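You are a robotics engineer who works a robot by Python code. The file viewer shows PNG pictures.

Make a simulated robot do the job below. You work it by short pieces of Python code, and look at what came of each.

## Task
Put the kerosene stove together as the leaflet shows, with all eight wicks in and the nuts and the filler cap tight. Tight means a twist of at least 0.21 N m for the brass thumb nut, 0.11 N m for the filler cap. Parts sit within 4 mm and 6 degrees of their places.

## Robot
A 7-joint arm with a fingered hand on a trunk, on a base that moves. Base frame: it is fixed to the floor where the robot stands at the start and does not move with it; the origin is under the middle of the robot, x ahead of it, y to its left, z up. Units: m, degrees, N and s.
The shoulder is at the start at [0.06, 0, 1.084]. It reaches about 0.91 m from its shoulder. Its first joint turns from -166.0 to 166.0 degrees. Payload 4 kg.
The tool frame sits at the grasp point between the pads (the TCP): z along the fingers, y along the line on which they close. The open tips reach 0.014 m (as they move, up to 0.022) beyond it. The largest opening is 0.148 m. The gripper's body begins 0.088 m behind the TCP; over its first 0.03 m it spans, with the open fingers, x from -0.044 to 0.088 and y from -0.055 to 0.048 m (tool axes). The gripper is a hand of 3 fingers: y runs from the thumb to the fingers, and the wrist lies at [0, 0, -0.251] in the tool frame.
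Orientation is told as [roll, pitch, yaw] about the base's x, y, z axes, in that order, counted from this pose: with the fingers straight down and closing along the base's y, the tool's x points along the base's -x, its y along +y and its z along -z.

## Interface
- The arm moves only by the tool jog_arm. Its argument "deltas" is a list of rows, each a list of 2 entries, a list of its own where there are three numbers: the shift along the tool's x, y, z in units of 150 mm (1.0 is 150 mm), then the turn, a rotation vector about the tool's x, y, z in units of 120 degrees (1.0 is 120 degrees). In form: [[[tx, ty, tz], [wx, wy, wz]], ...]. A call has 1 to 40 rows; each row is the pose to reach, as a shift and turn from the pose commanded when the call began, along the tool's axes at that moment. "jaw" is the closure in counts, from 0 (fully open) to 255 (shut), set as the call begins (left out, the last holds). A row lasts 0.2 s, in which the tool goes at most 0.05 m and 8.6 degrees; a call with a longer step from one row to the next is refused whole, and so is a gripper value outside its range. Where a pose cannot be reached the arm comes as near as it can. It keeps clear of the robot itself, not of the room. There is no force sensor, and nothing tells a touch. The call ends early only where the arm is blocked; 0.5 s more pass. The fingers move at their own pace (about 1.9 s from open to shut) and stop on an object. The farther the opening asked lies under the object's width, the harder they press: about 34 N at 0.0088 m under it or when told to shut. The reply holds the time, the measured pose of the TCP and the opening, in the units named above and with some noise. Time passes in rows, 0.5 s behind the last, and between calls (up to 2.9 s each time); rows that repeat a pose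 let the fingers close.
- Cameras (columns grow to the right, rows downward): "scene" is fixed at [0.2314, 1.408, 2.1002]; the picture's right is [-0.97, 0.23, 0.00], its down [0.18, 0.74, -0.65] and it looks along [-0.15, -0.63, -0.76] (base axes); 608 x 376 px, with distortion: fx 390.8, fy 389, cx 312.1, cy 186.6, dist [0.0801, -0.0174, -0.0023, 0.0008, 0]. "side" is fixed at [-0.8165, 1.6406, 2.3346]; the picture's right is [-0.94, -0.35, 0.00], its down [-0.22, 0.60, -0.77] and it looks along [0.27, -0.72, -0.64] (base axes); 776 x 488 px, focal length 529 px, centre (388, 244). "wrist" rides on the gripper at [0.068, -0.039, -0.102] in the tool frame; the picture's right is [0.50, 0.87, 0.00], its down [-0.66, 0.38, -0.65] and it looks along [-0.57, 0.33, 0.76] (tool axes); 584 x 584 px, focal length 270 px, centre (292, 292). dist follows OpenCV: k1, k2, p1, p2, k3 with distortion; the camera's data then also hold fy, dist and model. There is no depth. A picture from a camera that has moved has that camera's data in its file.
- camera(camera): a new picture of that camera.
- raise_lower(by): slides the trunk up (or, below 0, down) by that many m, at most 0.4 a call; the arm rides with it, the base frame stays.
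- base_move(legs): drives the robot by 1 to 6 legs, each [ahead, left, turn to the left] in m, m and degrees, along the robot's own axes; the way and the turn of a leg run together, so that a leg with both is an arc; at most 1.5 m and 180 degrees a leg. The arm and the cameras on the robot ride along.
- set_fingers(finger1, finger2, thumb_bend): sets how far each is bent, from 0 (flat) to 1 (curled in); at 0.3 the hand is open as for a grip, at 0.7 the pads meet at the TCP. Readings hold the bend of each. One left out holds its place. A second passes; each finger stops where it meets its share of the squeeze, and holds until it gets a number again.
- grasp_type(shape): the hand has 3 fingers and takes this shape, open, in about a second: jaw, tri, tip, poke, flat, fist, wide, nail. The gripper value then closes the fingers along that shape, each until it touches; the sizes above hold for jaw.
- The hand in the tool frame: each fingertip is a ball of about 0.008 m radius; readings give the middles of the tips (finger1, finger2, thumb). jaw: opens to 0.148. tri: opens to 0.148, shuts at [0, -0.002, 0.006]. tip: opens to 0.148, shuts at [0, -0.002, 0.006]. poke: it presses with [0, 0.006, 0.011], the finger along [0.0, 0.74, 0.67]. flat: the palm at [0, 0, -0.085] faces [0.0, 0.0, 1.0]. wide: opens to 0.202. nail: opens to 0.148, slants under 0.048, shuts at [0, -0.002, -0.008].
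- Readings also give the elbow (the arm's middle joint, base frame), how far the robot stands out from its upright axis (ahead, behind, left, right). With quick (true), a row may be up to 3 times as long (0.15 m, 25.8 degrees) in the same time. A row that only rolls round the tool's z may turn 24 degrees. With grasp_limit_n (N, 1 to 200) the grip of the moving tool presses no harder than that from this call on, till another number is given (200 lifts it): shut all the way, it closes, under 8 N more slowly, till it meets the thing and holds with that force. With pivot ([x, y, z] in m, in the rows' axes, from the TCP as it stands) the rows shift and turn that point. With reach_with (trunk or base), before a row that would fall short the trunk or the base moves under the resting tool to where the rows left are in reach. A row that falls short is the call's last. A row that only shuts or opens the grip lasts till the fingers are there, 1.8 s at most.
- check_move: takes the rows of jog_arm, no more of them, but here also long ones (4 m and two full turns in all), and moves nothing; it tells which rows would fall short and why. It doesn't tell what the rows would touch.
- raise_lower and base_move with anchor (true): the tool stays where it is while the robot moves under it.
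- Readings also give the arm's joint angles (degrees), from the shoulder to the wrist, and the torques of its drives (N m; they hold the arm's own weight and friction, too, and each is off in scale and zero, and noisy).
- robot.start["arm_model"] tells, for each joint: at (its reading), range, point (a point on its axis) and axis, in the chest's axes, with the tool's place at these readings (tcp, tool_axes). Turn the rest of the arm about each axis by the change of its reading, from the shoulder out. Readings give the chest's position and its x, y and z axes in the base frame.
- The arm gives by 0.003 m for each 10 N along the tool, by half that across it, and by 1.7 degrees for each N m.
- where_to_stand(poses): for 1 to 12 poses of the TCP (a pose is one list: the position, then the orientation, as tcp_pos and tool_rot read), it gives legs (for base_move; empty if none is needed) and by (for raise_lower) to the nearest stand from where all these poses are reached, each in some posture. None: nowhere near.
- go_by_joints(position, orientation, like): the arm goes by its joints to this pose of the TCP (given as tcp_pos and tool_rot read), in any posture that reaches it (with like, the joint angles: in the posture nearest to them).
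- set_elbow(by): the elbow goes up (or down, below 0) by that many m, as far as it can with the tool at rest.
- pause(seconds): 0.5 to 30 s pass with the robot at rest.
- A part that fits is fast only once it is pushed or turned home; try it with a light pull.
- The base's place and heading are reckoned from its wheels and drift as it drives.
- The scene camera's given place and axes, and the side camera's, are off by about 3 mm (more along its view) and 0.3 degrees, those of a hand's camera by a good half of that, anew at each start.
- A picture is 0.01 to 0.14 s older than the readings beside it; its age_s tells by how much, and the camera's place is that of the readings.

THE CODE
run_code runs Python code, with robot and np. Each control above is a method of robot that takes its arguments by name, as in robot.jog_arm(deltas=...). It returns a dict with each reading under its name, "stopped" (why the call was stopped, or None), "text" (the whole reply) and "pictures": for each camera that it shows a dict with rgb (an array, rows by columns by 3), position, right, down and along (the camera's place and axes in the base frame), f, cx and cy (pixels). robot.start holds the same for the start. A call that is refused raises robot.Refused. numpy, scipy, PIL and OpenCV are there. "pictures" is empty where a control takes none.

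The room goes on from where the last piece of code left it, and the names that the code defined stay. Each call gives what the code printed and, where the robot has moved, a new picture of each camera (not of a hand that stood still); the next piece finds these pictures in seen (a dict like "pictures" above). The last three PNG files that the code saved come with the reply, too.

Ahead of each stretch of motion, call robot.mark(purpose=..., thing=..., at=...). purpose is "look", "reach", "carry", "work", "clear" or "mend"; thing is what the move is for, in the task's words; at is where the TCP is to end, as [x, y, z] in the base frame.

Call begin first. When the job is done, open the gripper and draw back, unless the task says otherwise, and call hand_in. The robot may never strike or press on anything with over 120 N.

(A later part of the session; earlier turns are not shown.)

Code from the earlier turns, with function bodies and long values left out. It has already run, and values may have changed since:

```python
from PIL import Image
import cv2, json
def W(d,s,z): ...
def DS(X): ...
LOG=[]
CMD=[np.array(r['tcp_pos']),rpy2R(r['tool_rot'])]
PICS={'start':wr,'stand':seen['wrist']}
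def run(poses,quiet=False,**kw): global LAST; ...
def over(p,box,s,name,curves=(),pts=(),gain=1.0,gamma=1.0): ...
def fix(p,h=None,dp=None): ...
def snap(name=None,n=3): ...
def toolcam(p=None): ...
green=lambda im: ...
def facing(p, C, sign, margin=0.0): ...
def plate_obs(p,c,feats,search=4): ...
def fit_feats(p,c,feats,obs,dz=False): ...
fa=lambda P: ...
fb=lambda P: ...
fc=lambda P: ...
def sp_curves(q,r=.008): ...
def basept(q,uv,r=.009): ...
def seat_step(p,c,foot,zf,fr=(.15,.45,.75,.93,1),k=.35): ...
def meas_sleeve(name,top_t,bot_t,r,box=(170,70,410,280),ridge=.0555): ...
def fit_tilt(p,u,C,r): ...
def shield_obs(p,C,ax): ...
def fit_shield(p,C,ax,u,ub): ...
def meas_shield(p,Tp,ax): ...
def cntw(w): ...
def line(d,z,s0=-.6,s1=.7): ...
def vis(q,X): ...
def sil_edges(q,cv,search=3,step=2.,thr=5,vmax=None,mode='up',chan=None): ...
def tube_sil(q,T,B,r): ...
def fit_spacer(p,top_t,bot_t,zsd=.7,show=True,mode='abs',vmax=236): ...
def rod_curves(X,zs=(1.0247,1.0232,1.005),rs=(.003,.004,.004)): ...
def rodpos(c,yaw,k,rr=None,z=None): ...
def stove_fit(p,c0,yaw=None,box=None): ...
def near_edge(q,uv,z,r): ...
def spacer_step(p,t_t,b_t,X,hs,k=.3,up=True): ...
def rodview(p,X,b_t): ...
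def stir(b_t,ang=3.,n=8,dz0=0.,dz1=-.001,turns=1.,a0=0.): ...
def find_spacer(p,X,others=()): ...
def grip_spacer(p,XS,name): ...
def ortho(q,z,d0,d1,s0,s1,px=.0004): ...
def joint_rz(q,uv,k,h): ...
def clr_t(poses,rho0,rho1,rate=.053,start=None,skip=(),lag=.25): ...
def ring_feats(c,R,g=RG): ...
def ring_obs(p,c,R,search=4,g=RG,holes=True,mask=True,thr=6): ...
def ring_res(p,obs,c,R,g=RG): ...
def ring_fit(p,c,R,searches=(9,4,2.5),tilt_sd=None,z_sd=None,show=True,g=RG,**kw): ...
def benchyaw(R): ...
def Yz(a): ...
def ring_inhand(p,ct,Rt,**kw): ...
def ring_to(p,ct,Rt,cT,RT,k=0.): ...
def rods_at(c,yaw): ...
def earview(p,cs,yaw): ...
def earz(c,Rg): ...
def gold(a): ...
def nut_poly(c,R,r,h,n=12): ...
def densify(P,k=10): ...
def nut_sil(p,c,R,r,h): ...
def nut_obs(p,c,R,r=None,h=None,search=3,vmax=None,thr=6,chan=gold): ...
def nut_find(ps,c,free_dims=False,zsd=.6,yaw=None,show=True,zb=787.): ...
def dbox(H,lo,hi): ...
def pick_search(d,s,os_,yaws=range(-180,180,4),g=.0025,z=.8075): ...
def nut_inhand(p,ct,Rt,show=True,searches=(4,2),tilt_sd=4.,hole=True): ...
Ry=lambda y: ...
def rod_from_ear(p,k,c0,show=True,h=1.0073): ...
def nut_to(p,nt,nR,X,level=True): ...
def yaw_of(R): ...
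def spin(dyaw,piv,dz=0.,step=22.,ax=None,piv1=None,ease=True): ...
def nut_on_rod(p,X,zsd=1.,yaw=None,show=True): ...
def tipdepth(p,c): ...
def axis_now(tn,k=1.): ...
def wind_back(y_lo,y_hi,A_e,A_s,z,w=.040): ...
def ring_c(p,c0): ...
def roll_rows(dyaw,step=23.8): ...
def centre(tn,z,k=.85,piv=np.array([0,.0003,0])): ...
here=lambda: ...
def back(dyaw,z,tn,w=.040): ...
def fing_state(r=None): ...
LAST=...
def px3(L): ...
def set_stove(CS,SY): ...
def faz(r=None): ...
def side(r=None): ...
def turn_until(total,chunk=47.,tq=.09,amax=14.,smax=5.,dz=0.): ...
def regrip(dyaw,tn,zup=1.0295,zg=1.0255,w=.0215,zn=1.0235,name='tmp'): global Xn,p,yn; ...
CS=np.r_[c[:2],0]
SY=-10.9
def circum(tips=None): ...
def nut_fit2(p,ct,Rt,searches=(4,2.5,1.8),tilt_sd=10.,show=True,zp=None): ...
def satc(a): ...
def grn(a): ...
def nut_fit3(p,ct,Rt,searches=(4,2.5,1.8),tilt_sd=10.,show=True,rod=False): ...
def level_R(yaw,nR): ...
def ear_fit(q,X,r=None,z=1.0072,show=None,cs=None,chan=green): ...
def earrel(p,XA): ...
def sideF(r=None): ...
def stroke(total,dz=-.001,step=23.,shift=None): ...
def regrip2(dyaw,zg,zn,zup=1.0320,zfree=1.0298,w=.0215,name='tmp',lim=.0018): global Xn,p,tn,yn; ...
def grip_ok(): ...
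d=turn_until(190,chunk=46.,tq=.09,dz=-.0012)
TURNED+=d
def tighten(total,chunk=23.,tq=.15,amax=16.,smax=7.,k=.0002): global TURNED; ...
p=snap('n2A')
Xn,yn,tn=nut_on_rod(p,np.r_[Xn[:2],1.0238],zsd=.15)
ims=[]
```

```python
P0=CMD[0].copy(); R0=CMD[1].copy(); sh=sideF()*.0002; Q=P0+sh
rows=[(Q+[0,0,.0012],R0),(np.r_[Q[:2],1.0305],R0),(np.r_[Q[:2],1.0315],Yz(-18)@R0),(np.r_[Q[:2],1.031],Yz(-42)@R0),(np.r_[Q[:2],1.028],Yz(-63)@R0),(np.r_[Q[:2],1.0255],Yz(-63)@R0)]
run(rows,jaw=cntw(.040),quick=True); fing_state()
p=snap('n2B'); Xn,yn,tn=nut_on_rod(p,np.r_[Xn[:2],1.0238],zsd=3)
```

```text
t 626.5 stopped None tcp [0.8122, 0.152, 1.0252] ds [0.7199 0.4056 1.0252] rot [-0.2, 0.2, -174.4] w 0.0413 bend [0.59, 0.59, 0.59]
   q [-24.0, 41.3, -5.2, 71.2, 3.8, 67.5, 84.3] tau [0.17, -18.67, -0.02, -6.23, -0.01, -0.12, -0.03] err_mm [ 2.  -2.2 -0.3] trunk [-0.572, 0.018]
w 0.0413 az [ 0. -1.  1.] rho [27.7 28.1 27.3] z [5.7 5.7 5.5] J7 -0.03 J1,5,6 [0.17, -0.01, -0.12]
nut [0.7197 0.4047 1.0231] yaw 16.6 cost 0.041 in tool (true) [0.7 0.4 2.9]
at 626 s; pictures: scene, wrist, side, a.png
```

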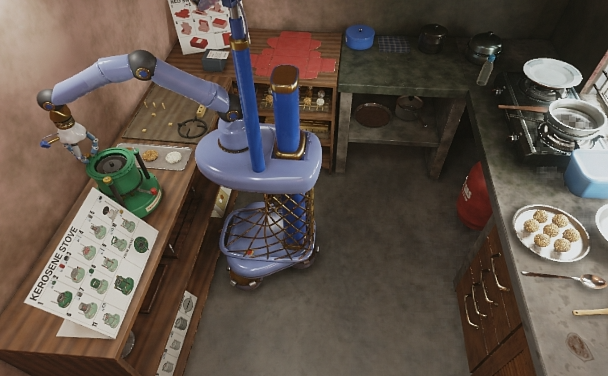

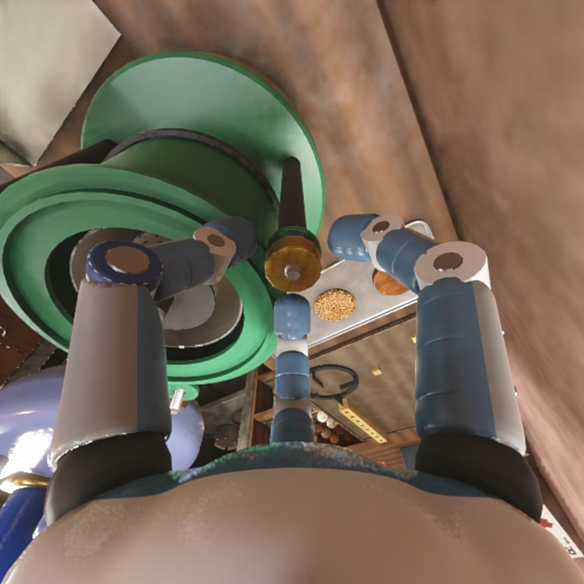

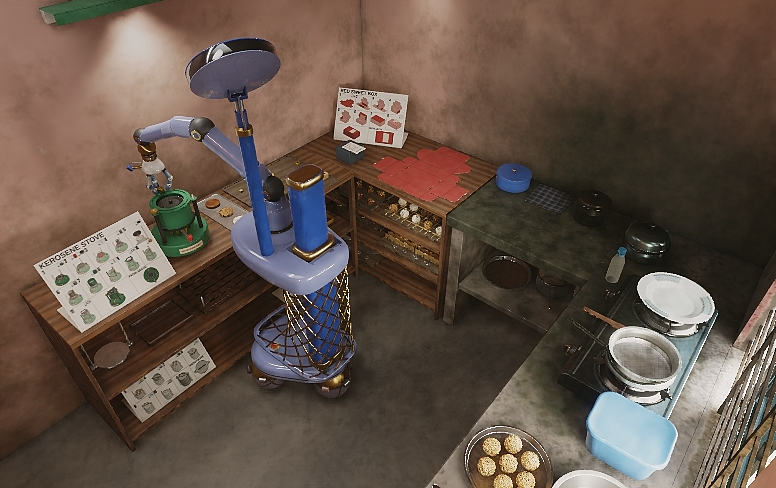

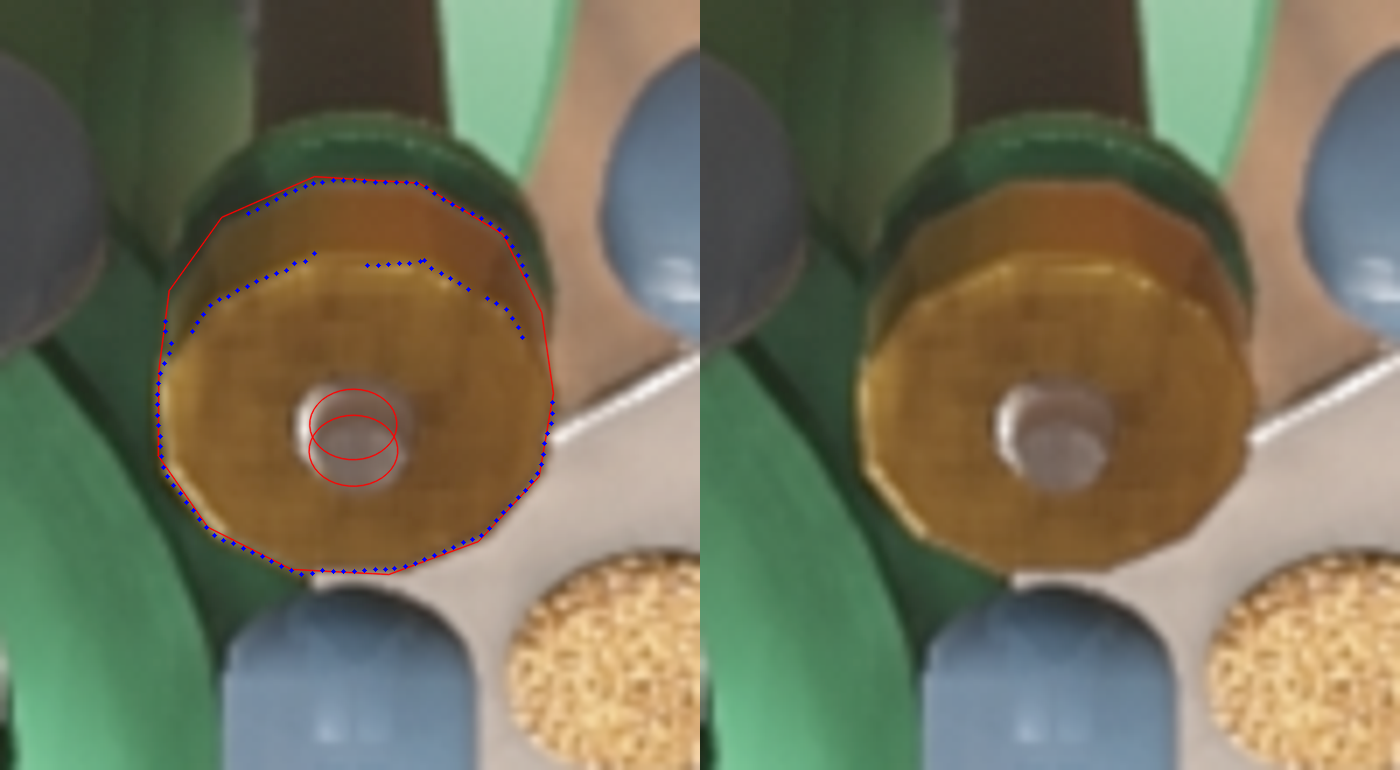

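```python
T=centre(tn,CMD[0][2]-.0021,k=.6)
run([T,T,T],jaw=cntw(.020)); fing_state()
p=snap('n2C'); Xn,yn,tn=nut_on_rod(p,np.r_[Xn[:2],1.0231],zsd=.15); print(grip_ok(),DS(sideF()))
if grip_ok():
    tighten(36,12,tq=.30)
    p=snap('n2D'); Xn,yn,tn=nut_on_rod(p,np.r_[Xn[:2],1.0231],zsd=.15)
```

```text
t 627.5 stopped None tcp [0.8124, 0.1522, 1.0218] ds [0.72   0.4059 1.0218] rot [-0.2, 0.2, -174.3] w 0.0292 bend [0.65, 0.65, 0.63]
   q [-24.0, 41.5, -5.2, 71.4, 3.8, 67.1, 84.3] tau [0.33, -19.49, -0.38, -6.9, 0.01, -0.26, 0.01] err_mm [ 1.7 -2.  -1.6] trunk [-0.572, 0.018]
w 0.0292 az [-1.  1. -0.] rho [18.1 17.6 18.1] z [3.8 4.3 4.5] J7 0.01 J1,5,6 [0.33, 0.01, -0.26]
nut [0.7202 0.4055 1.023 ] yaw 17.9 cost 0.064 in tool (true) [ 1.1  0.1 -1.1]
False [-0.6514 -0.4024  0.    ]
at 627 s; pictures: scene, wrist, side, a.png
```

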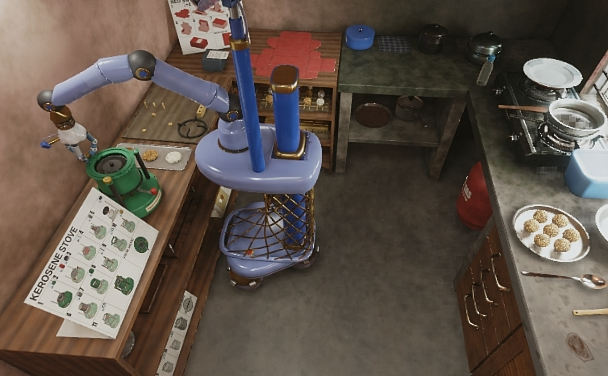

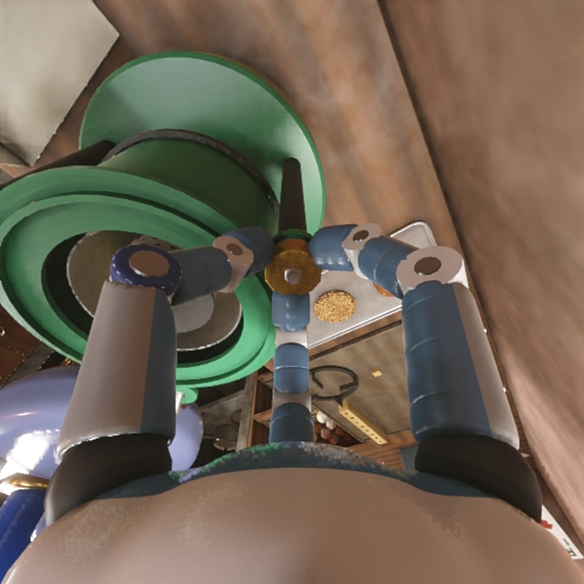

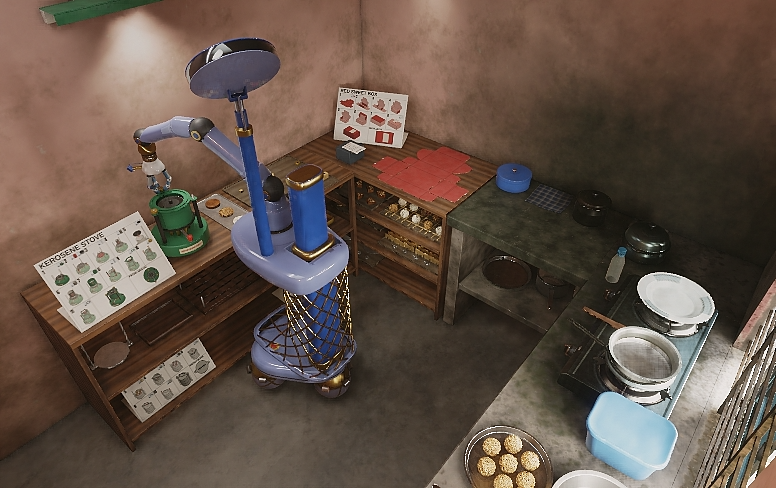

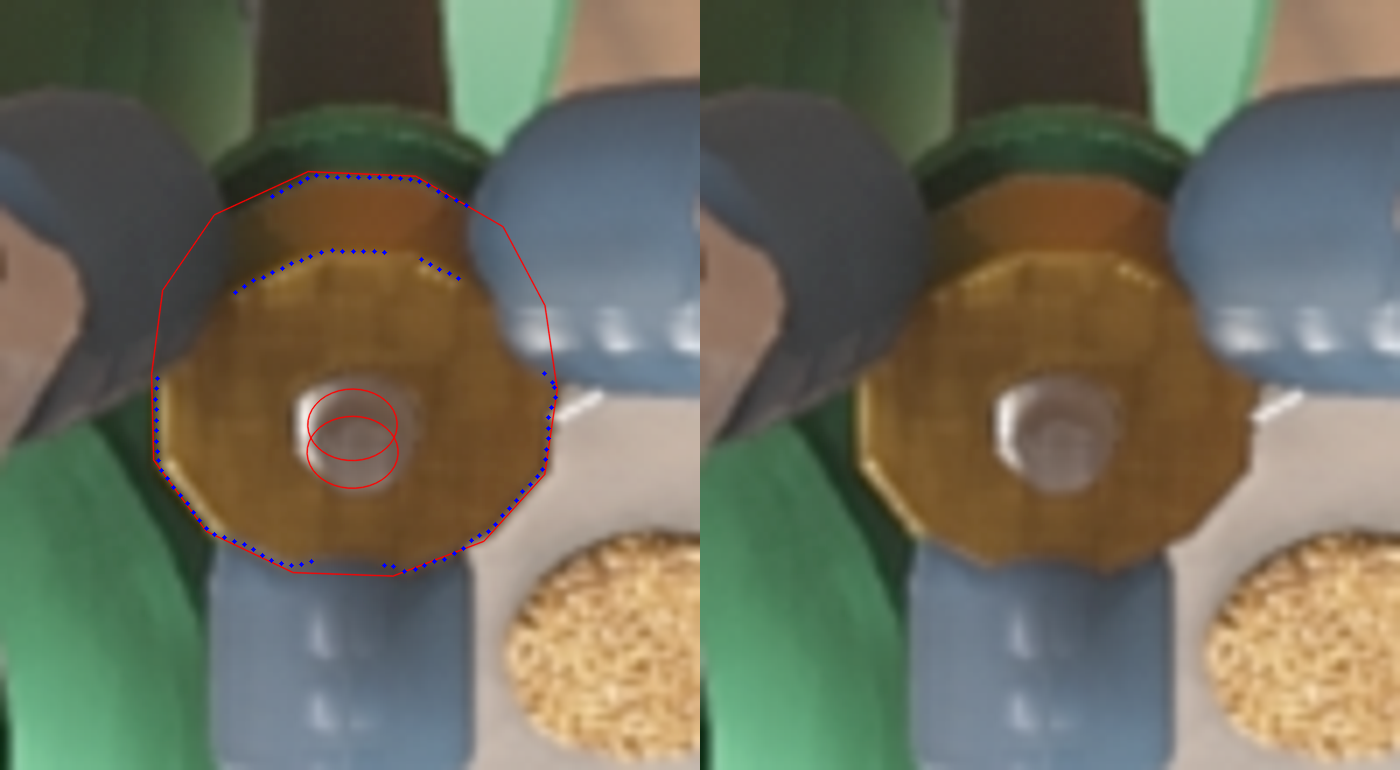

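```python
tighten(36,12,tq=.30)
p=snap('n2D'); Xn,yn,tn=nut_on_rod(p,np.r_[Xn[:2],1.0231],zsd=.15)
```

```text
1596.0 q7 95.2 z 1.0214 J2 -19.84 F [-0.9 -0.2] w 0.0297 az [-11.  -6.   1.] rho [18.2 18.5 17.3] z [3.1 3.  3.1] J7 -0.02 J1,5,6 [-0.14, -0.09, -0.3]
1608.0 q7 105.8 z 1.022 J2 -19.55 F [1.4 2. ] w 0.0291 az [-16. -13.   1.] rho [17.5 18.4 17.3] z [2.4 2.9 3.1] J7 0.18 J1,5,6 [1.04, -0.4, 0.43]
nut [0.7195 0.4054 1.0231] yaw 18.3 cost 0.028 in tool (true) [ 0.6  0.3 -1. ]
at 629 s; pictures: scene, wrist, side, a.png
```

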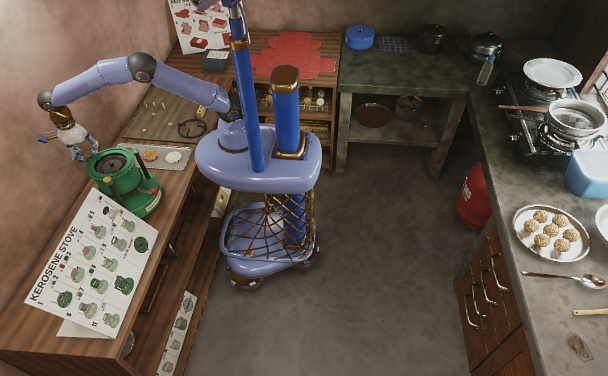

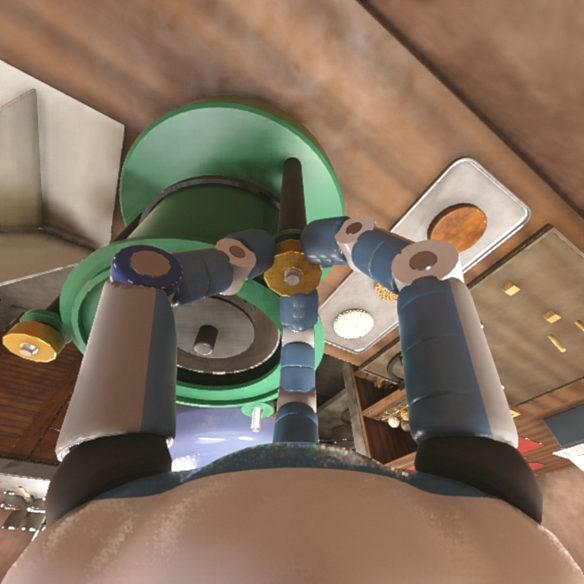

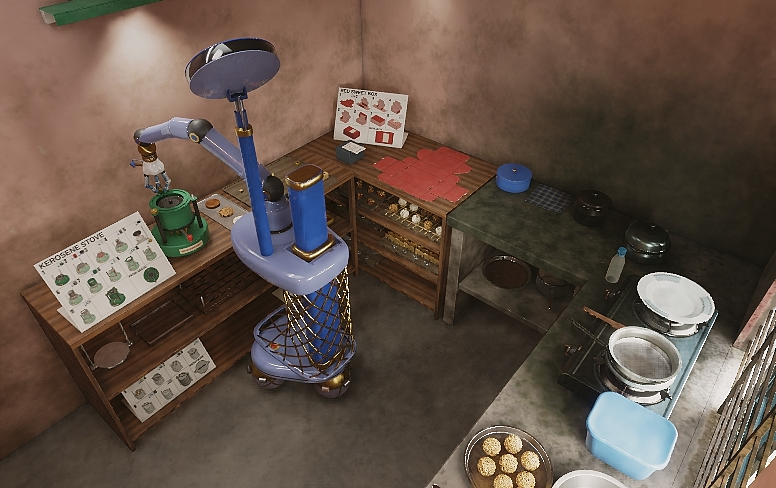

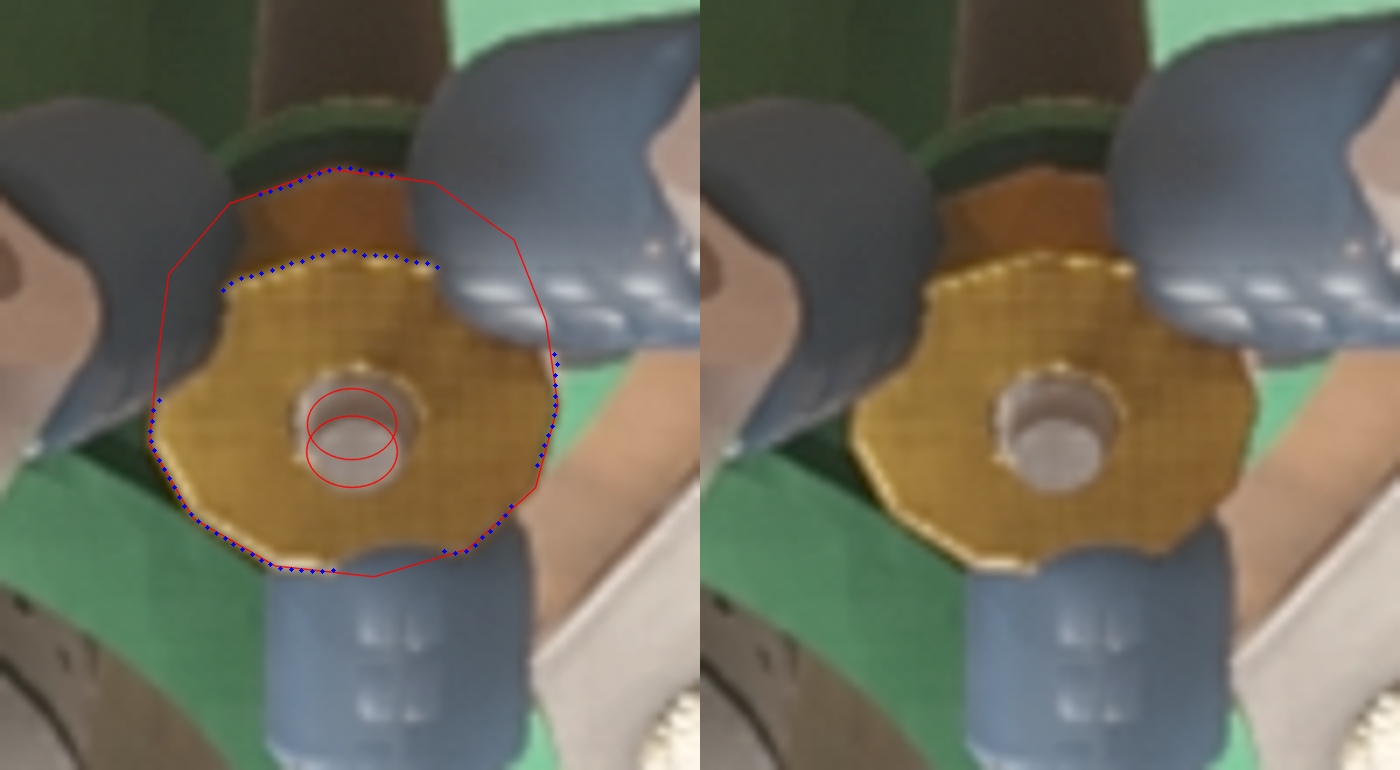

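```python
tighten(21,7,tq=.30,amax=26.)
p=snap('n2E'); Xn,yn,tn=nut_on_rod(p,np.r_[Xn[:2],1.0231],zsd=.15)
```

```text
1615.0 q7 112.2 z 1.0222 J2 -20.35 F [ 1.9 -0.5] w 0.0291 az [-16. -10.   1.] rho [17.5 19.2 17.3] z [2.4 3.2 3.1] J7 0.17 J1,5,6 [-0.1, 0.2, 0.36]
1622.0 q7 118.1 z 1.0223 J2 -19.96 F [ 1.2 -1.4] w 0.0291 az [-10.  -5.   1.] rho [17.5 18.8 17.3] z [3.2 3.7 3.1] J7 0.2 J1,5,6 [-0.85, 0.35, 0.13]
1629.0 q7 124.4 z 1.023 J2 -18.82 F [ 9.4 -4.1] w 0.0265 az [34. 30.  5.] rho [11.8 20.1 12.6] z [1.  2.7 0.4] J7 0.28 J1,5,6 [-3.24, 1.47, 2.01]
nut [0.7177 0.4046 1.0231] yaw 1.7 cost 0.061 in tool (true) [-4.7  1.  -0.1]
at 631 s; pictures: scene, wrist, side, a.png
```

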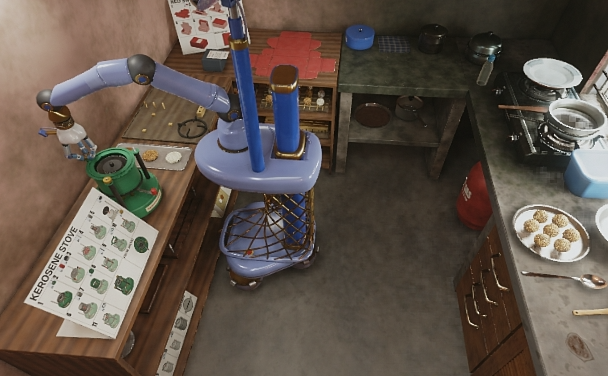

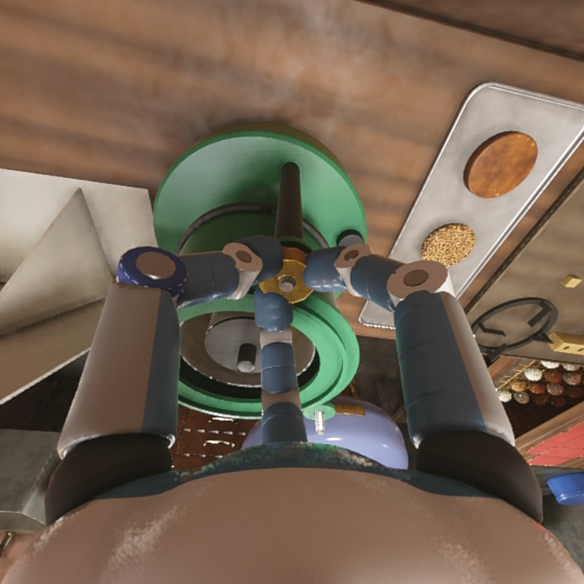

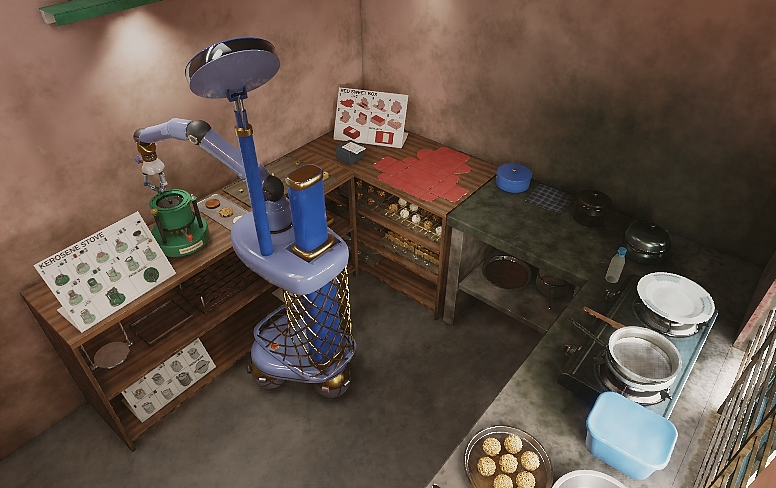

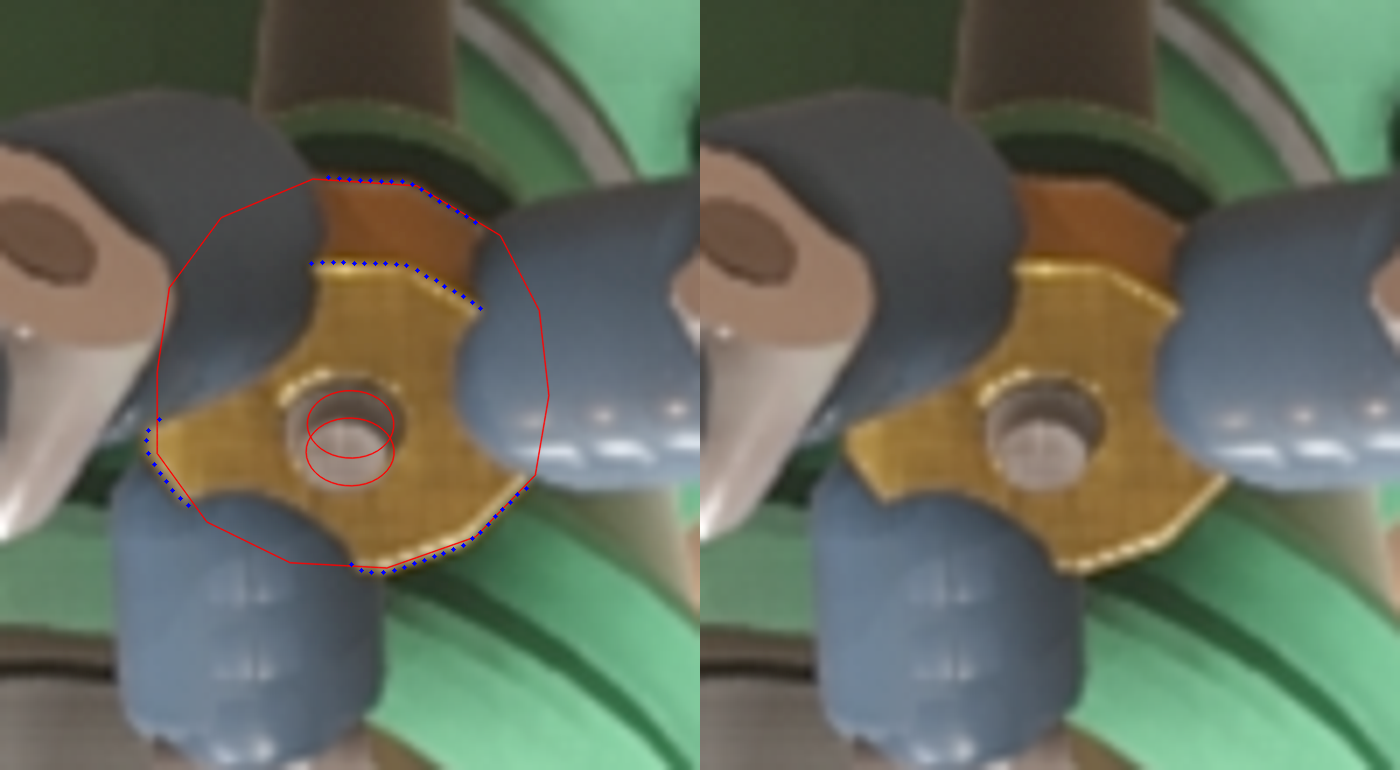

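```python
robot.mark(purpose='mend',thing='brass thumb nut',at=[float(x) for x in np.r_[CMD[0][:2],1.031]])
P0=CMD[0].copy(); R0=CMD[1].copy(); F=sideF(); Q=P0+F*.00012
rows=[(Q+[0,0,.001],R0),(np.r_[Q[:2],1.028],R0),(np.r_[(P0+Q)[:2]/2,1.0315],R0),(np.r_[P0[:2],1.0315],R0)]
run(rows,jaw=cntw(.040)); fing_state()
p=snap('n2F'); Xn,yn,tn=nut_on_rod(p,np.r_[W(.7195,.4054,0)[:2],1.0231],zsd=.5); print(DS(ring_c(p,CS)[0]))
```

```text
t 632.9 stopped None tcp [0.8124, 0.153, 1.0304] ds [0.7198 0.4066 1.0304] rot [-0.3, 0.0, 140.5] w 0.0397 bend [0.59, 0.59, 0.59]
   q [-29.5, 41.9, -15.0, 70.4, 10.9, 68.9, 124.9] tau [-0.58, -17.83, -1.01, -6.15, 0.02, -0.01, 0.02] err_mm [ 0.9 -0.9 -1.1] trunk [-0.572, 0.018]
w 0.0397 az [-0.  2.  2.] rho [28.5 27.5 27.9] z [5.9 6.1 6.6] J7 0.02 J1,5,6 [-0.58, 0.02, -0.01]
nut [0.7189 0.405  1.0236] yaw 2.4 cost 0.032 in tool (true) [0.3 1.2 7. ]
[0.6225 0.4227 1.0072]
at 633 s; pictures: scene, wrist, side, a.png
```

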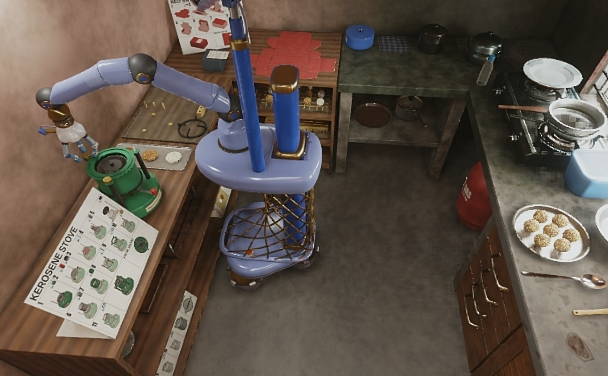

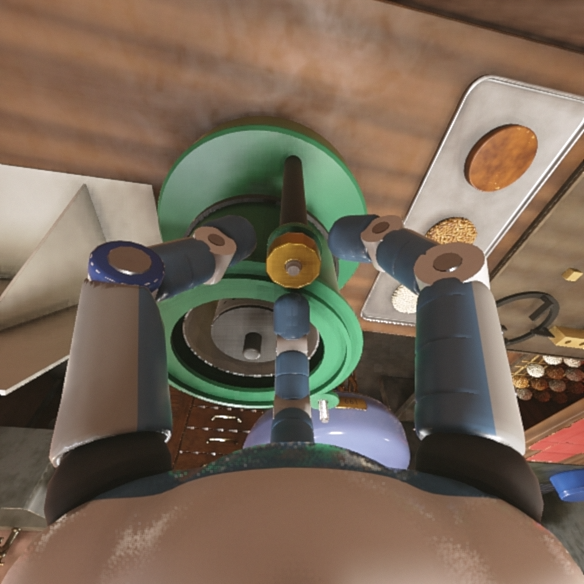

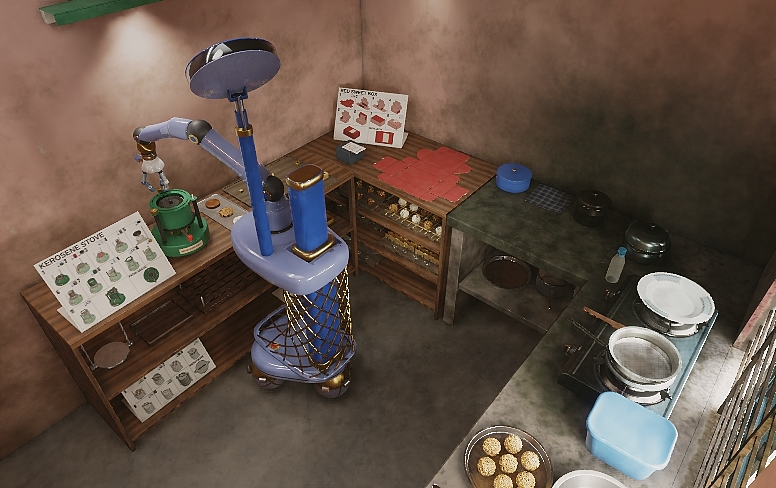

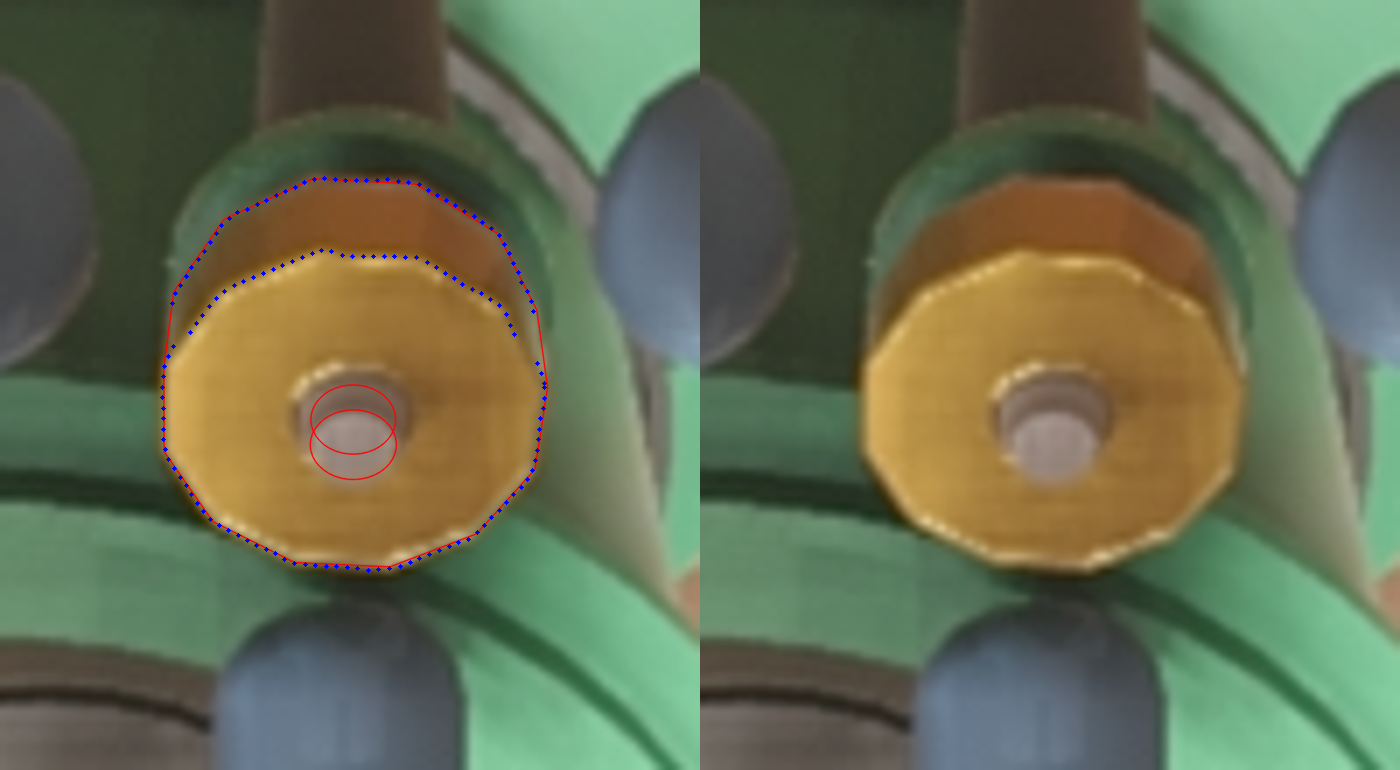

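```python
import re, ast
def plog(t):
    d={}
    for l in t.split('\n'):
        if ': ' in l:
            k,v=l.split(': ',1)
            try: d[k]=ast.literal_eval(v)
            except: d[k]=v
    return d
for t in LOG[-95:]:
    d=plog(t)
    if 'clock' in d and (535<d['clock']<558 or d['clock']>620):
        tips=np.array(d['fingertips']); print(d['clock'],'z',d['tcp_pos'][2],'yaw',d['tool_rot'][2],'w',d['width'],'az',faz(d).round(0),'rho',(np.hypot(*tips[:,:2].T)*1000).round(1),'tz',(tips[:,2]*1000).round(1),'J7',d['joint torques'][6],'side',round(side(d),1))
for k in ('n1C','n1D','n1E','n1F','n1G','n1H'):
    q=fix(PICS[k]); nut_on_rod(q,np.r_[rods_at(CS,SY)[1][:2],1.0232],zsd=.3,show=False)
```

```text
535.3 z 1.0247 yaw 45.2 w 0.0262 az [-5. -1.  0.] rho [18.2 19.3 18.3] tz [5.1 5.1 3.8] J7 -0.01 side 0.9
536.2 z 1.0252 yaw -2.3 w 0.0255 az [-1. -3.  0.] rho [18.4 18.9 18.3] tz [5.3 4.8 3.8] J7 -0.04 side 1.4
537.1 z 1.024 yaw -49.2 w 0.0252 az [-1. -1.  0.] rho [18.4 18.4 18.3] tz [5.3 5.3 5.3] J7 0.06 side 3.0
538.0 z 1.0239 yaw -96.0 w 0.0263 az [-4. -1.  1.] rho [19.1 18.4 17.8] tz [4.6 5.3 3.6] J7 0.09 side 2.2
538.9 z 1.0236 yaw -142.9 w 0.0258 az [-2.  5.  0.] rho [17.9 19.  17.9] tz [4.6 5.3 4.4] J7 0.05 side 4.0
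539.8 z 1.0235 yaw 170.0 w 0.0259 az [-1.  5.  1.] rho [18.1 19.  19. ] tz [4.8 5.3 3.6] J7 0.02 side 3.1
540.6 z 1.0234 yaw 135.1 w 0.0262 az [-4. -1.  1.] rho [18.6 18.8 19. ] tz [5.2 4.8 3.6] J7 0.09 side 3.3
542.1 z 1.025 yaw 135.0 w 0.042 az [-4.  0.  1.] rho [21.9 28.4 28. ] tz [2.6 4.9 5.9] J7 -0.06 side 9.4
544.3 z 1.0277 yaw -58.8 w 0.0415 az [-0.  0.  1.] rho [27.7 28.4 28. ] tz [6.3 4.9 5.9] J7 0.02 side 0.7
544.8 z 1.0237 yaw -58.8 w 0.0415 az [-0.  0.  1.] rho [27.7 28.4 28. ] tz [6.3 4.9 5.9] J7 0.02 side 0.1
546.9 z 1.0237 yaw -59.0 w 0.0274 az [ 1. -2. -2.] rho [18.8 17.8 17.7] tz [4.2 4.1 4.2] J7 -0.03 side 2.4
547.8 z 1.0236 yaw -72.7 w 0.0274 az [-1. -7. -2.] rho [18.5 17.6 17.7] tz [4.7 3.4 4.2] J7 0.05 side 2.9
548.4 z 1.0235 yaw -96.3 w 0.0273 az [-1. -7. -2.] rho [18.5 17.6 17.7] tz [4.7 3.4 4.2] J7 0.04 side 3.1
549.1 z 1.0235 yaw -119.9 w 0.0273 az [-1. -5. -1.] rho [18.5 17.7 18.7] tz [4.7 4.  3.4] J7 0.06 side 2.4
549.7 z 1.0235 yaw -143.7 w 0.0273 az [-1. -5. -1.] rho [18.5 17.7 18.7] tz [4.7 4.  3.4] J7 0.08 side 2.1
550.2 z 1.0235 yaw -166.8 w 0.0273 az [-2. -5. -1.] rho [18.2 17.7 18.7] tz [3.7 4.  3.4] J7 0.18 side 1.7
550.9 z 1.0234 yaw -174.4 w 0.0279 az [ 2. -5. -1.] rho [19.  17.7 18.7] tz [4.1 4.  3.4] J7 0.18 side 2.7
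551.6 z 1.0235 yaw 177.4 w 0.0278 az [ 2. -5. -1.] rho [19.  17.7 18.7] tz [4.1 4.  3.4] J7 0.22 side 2.5
552.2 z 1.0234 yaw 169.6 w 0.0278 az [ 2. -5. -1.] rho [19.  17.7 18.7] tz [4.1 4.  3.4] J7 0.23 side 3.2
552.7 z 1.0235 yaw 161.4 w 0.0279 az [ 3. -4. -1.] rho [17.6 16.7 18.7] tz [3.8 3.8 3.4] J7 0.2 side 2.7
553.3 z 1.0235 yaw 153.5 w 0.0279 az [ 3. -4. -1.] rho [17.6 16.7 18.7] tz [3.8 3.8 3.4] J7 0.19 side 2.5
554.0 z 1.0235 yaw 145.8 w 0.0279 az [0. 6. 0.] rho [15.5 16.1 16.9] tz [2.4 3.3 3.1] J7 0.29 side 2.3
556.4 z 1.0242 yaw 139.7 w 0.0268 az [-7. -3. -1.] rho [14.7 14.8 17.2] tz [2.9 3.1 3.7] J7 0.36 side 2.6
557.9 z 1.0274 yaw 139.4 w 0.0404 az [-4. -0. -1.] rho [24.  28.  27.5] tz [5.4 6.2 5.1] J7 0.03 side 2.5
620.6 z 1.0267 yaw 72.3 w 0.0251 az [-0. -1. -1.] rho [18.2 19.9 17.4] tz [5.5 4.6 5. ] J7 0.06 side 1.5
621.5 z 1.0253 yaw 26.3 w 0.0261 az [-4. -1.  2.] rho [17.2 19.9 16.7] tz [3.7 4.6 4. ] J7 -0.03 side 2.0
622.4 z 1.0247 yaw -19.3 w 0.0256 az [-4. -1.  2.] rho [17.2 19.9 16.7] tz [3.7 4.6 4. ] J7 0.05 side 4.7
623.3 z 1.0258 yaw -65.6 w 0.0253 az [-4.  2. -1.] rho [17.2 19.2 17.7] tz [3.7 4.3 5.5] J7 0.08 side 6.4
624.0 z 1.0256 yaw -88.4 w 0.0255 az [-4. -1.  5.] rho [17.2 19.5 16.9] tz [3.7 5.3 3.9] J7 0.06 side 3.3
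624.7 z 1.0249 yaw -111.5 w 0.0247 az [ 2. -3. -1.] rho [16.1 16.1 14.8] tz [3.4 3.7 3.7] J7 0.18 side 2.8
626.5 z 1.0252 yaw -174.4 w 0.0413 az [ 0. -1.  1.] rho [27.7 28.1 27.3] tz [5.7 5.7 5.5] J7 -0.03 side 0.3
627.5 z 1.0218 yaw -174.3 w 0.0292 az [-1.  1. -0.] rho [18.1 17.6 18.1] tz [3.8 4.3 4.5] J7 0.01 side 0.8
628.2 z 1.0214 yaw 173.4 w 0.0297 az [-11.  -6.   1.] rho [18.2 18.5 17.3] tz [3.1 3.  3.1] J7 -0.02 side 1.1
628.9 z 1.022 yaw 161.5 w 0.0291 az [-16. -13.   1.] rho [17.5 18.4 17.3] tz [2.4 2.9 3.1] J7 0.18 side 2.5
629.5 z 1.0222 yaw 154.5 w 0.0291 az [-16. -10.   1.] rho [17.5 19.2 17.3] tz [2.4 3.2 3.1] J7 0.17 side 1.8
630.2 z 1.0223 yaw 148.0 w 0.0291 az [-10.  -5.   1.] rho [17.5 18.8 17.3] tz [3.2 3.7 3.1] J7 0.2 side 1.6
630.9 z 1.023 yaw 140.9 w 0.0265 az [34. 30.  5.] rho [11.8 20.1 12.6] tz [1.  2.7 0.4] J7 0.28 side 10.1
632.9 z 1.0304 yaw 140.5 w 0.0397 az [-0.  2.  2.] rho [28.5 27.5 27.9] tz [5.9 6.1 6.6] J7 0.02 side 0.2
nut [0.5919 0.5157 1.0231] yaw 9.0 cost 0.031 in tool (true) [0.6 0.1 0.9]
nut [0.5909 0.5156 1.0232] yaw 7.7 cost 0.033 in tool (true) [ 1.5 -0.6  0.7]
nut [0.5904 0.5151 1.0232] yaw 22.7 cost 0.031 in tool (true) [ 1.3 -1.6  0.3]
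nut [0.5899 0.5155 1.0232] yaw 22.2 cost 0.029 in tool (true) [ 0.9 -1.7  1.1]
nut [0.5907 0.5147 1.0232] yaw 22.4 cost 0.034 in tool (true) [ 1.3 -1.8  1.3]
nut [0.5901 0.5154 1.0232] yaw 22.9 cost 0.036 in tool (true) [ 1.5 -0.6  4.5]
at 633 s; pictures: none, as the robot has not moved
```

```python
robot.mark(purpose='work',thing='brass thumb nut',at=[float(x) for x in np.r_[Xn[:2],1.0235]])
Q=centre(tn,1.0315,k=.7)[0]; R0=CMD[1].copy()
run([(Q,Yz(18)@R0),(np.r_[Q[:2],1.031],Yz(40)@R0),(np.r_[Q[:2],1.028],Yz(47)@R0),(np.r_[Q[:2],1.0245],Yz(47)@R0)],quick=True); fing_state()
p=snap('n2G'); Xn,yn,tn=nut_on_rod(p,np.r_[Xn[:2],1.0232],zsd=.5,show=False)
if np.hypot(tn[0],tn[1]-.0003)<.002:
    T=centre(tn,CMD[0][2]-.6*(tn[2]-.0012),k=.6)
    run([T,T,T],jaw=cntw(.0215)); fing_state()
    p=snap('n2H'); Xn,yn,tn=nut_on_rod(p,np.r_[Xn[:2],1.0232],zsd=.5); print(grip_ok(),DS(sideF()))
```

```text
t 634.0 stopped None tcp [0.8139, 0.1527, 1.0235] ds [0.7213 0.4068 1.0235] rot [-0.1, 0.1, -172.3] w 0.0397 bend [0.59, 0.59, 0.59]
   q [-24.0, 41.8, -5.3, 70.6, 3.8, 67.8, 82.1] tau [-0.16, -18.61, -0.25, -6.02, 0.12, -0.14, 0.02] err_mm [ 2.6 -0.6 -1. ] trunk [-0.572, 0.018]
w 0.0397 az [-0.  2.  2.] rho [28.5 27.5 27.9] z [5.9 6.1 6.6] J7 0.02 J1,5,6 [-0.16, 0.12, -0.14]
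nut [0.7193 0.4047 1.0232] yaw 0.7 cost 0.04 in tool (true) [-1.3  0.3  0.9]
t 635.7 stopped None tcp [0.8117, 0.1515, 1.0235] ds [0.7196 0.405  1.0235] rot [0.1, -0.1, -172.4] w 0.0228 bend [0.65, 0.64, 0.64]
   q [-24.0, 41.6, -5.4, 71.0, 3.9, 67.5, 82.2] tau [-0.11, -19.31, -0.27, -7.03, 0.1, -0.21, 0.03] err_mm [ 1.2 -1.7 -1.2] trunk [-0.572, 0.018]
w 0.0228 az [-1. -1. -1.] rho [18.1 17.9 18.7] z [5.5 5.  5.2] J7 0.03 J1,5,6 [-0.11, 0.1, -0.21]
nut [0.719  0.404  1.0232] yaw 2.6 cost 0.041 in tool (true) [-0.  -0.1  0.8]
True [-0.3329 -0.7366  0.    ]
at 636 s; pictures: scene, wrist, side, a.png
```

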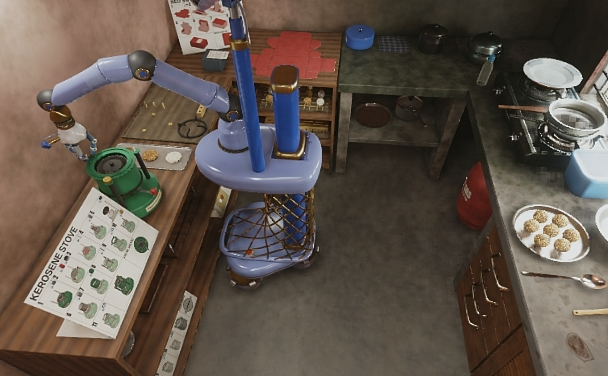

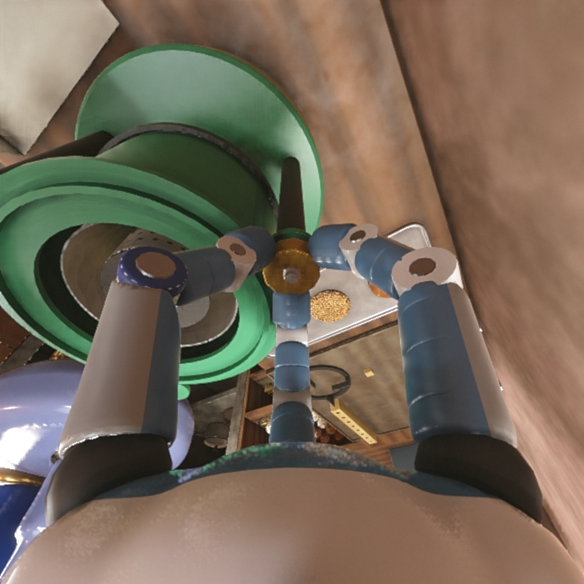

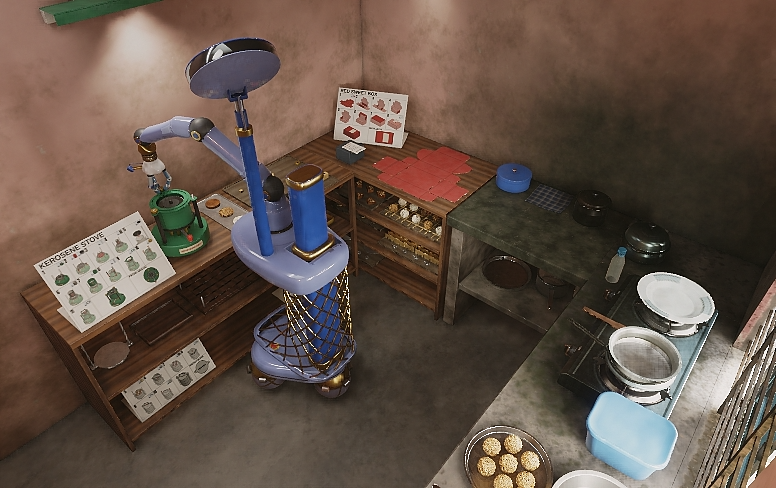

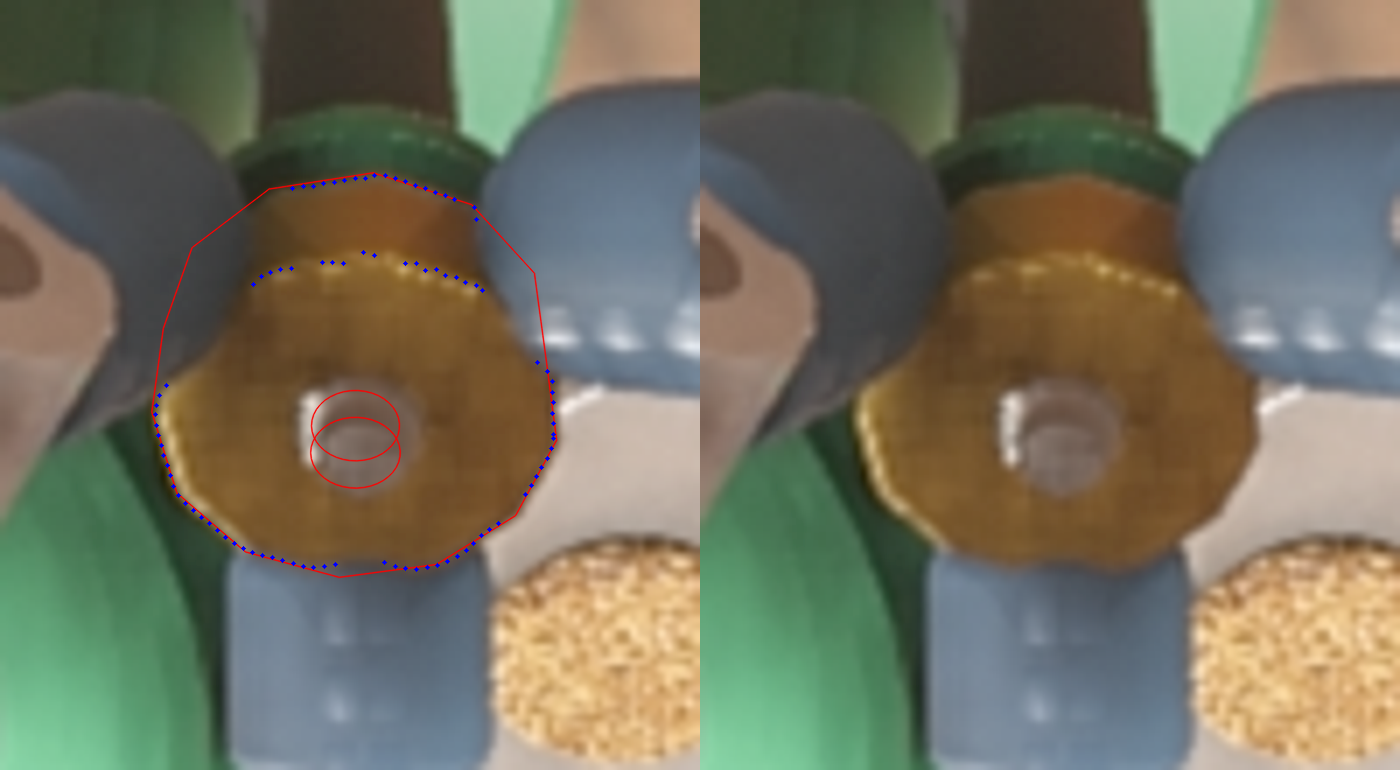

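```python
tighten(12,12,tq=.30,amax=14.)
if LAST['joint torques'][6]<.30 and np.abs(faz()).max()<14: tighten(18,6,tq=.30,amax=14.,smax=5.)
p=snap('n2I'); Xn,yn,tn=nut_on_rod(p,np.r_[Xn[:2],1.0232],zsd=.3)
```

```text
1641.0 q7 93.0 z 1.0232 J2 -18.13 F [ 0.5 -0.1] w 0.0223 az [-7. -6. -1.] rho [16.9 20.2 18.7] z [4.5 6.5 5.2] J7 0.03 J1,5,6 [-0.17, 0.01, 0.05]
1647.0 q7 98.2 z 1.0238 J2 -18.21 F [0.6 0.4] w 0.0231 az [-3. -1. -1.] rho [18.1 19.6 18.7] z [5.4 5.5 5.2] J7 0.01 J1,5,6 [0.29, -0.1, 0.11]
1653.0 q7 103.7 z 1.0239 J2 -18.92 F [2.4 0.6] w 0.0225 az [-7. -8. -1.] rho [18.4 18.7 17.3] z [4.8 5.6 5. ] J7 0.11 J1,5,6 [0.16, -0.01, 0.56]
1659.0 q7 109.1 z 1.0245 J2 -18.36 F [ 0.3 -2. ] w 0.0217 az [ 4. -8. -2.] rho [18.1 18.7 18.4] z [5.7 5.6 6.4] J7 0.11 J1,5,6 [-1.03, 0.44, -0.13]
nut [0.7188 0.4043 1.0233] yaw 1.6 cost 0.04 in tool (true) [-0.6 -0.5  1.1]
at 639 s; pictures: scene, wrist, side, a.png
```

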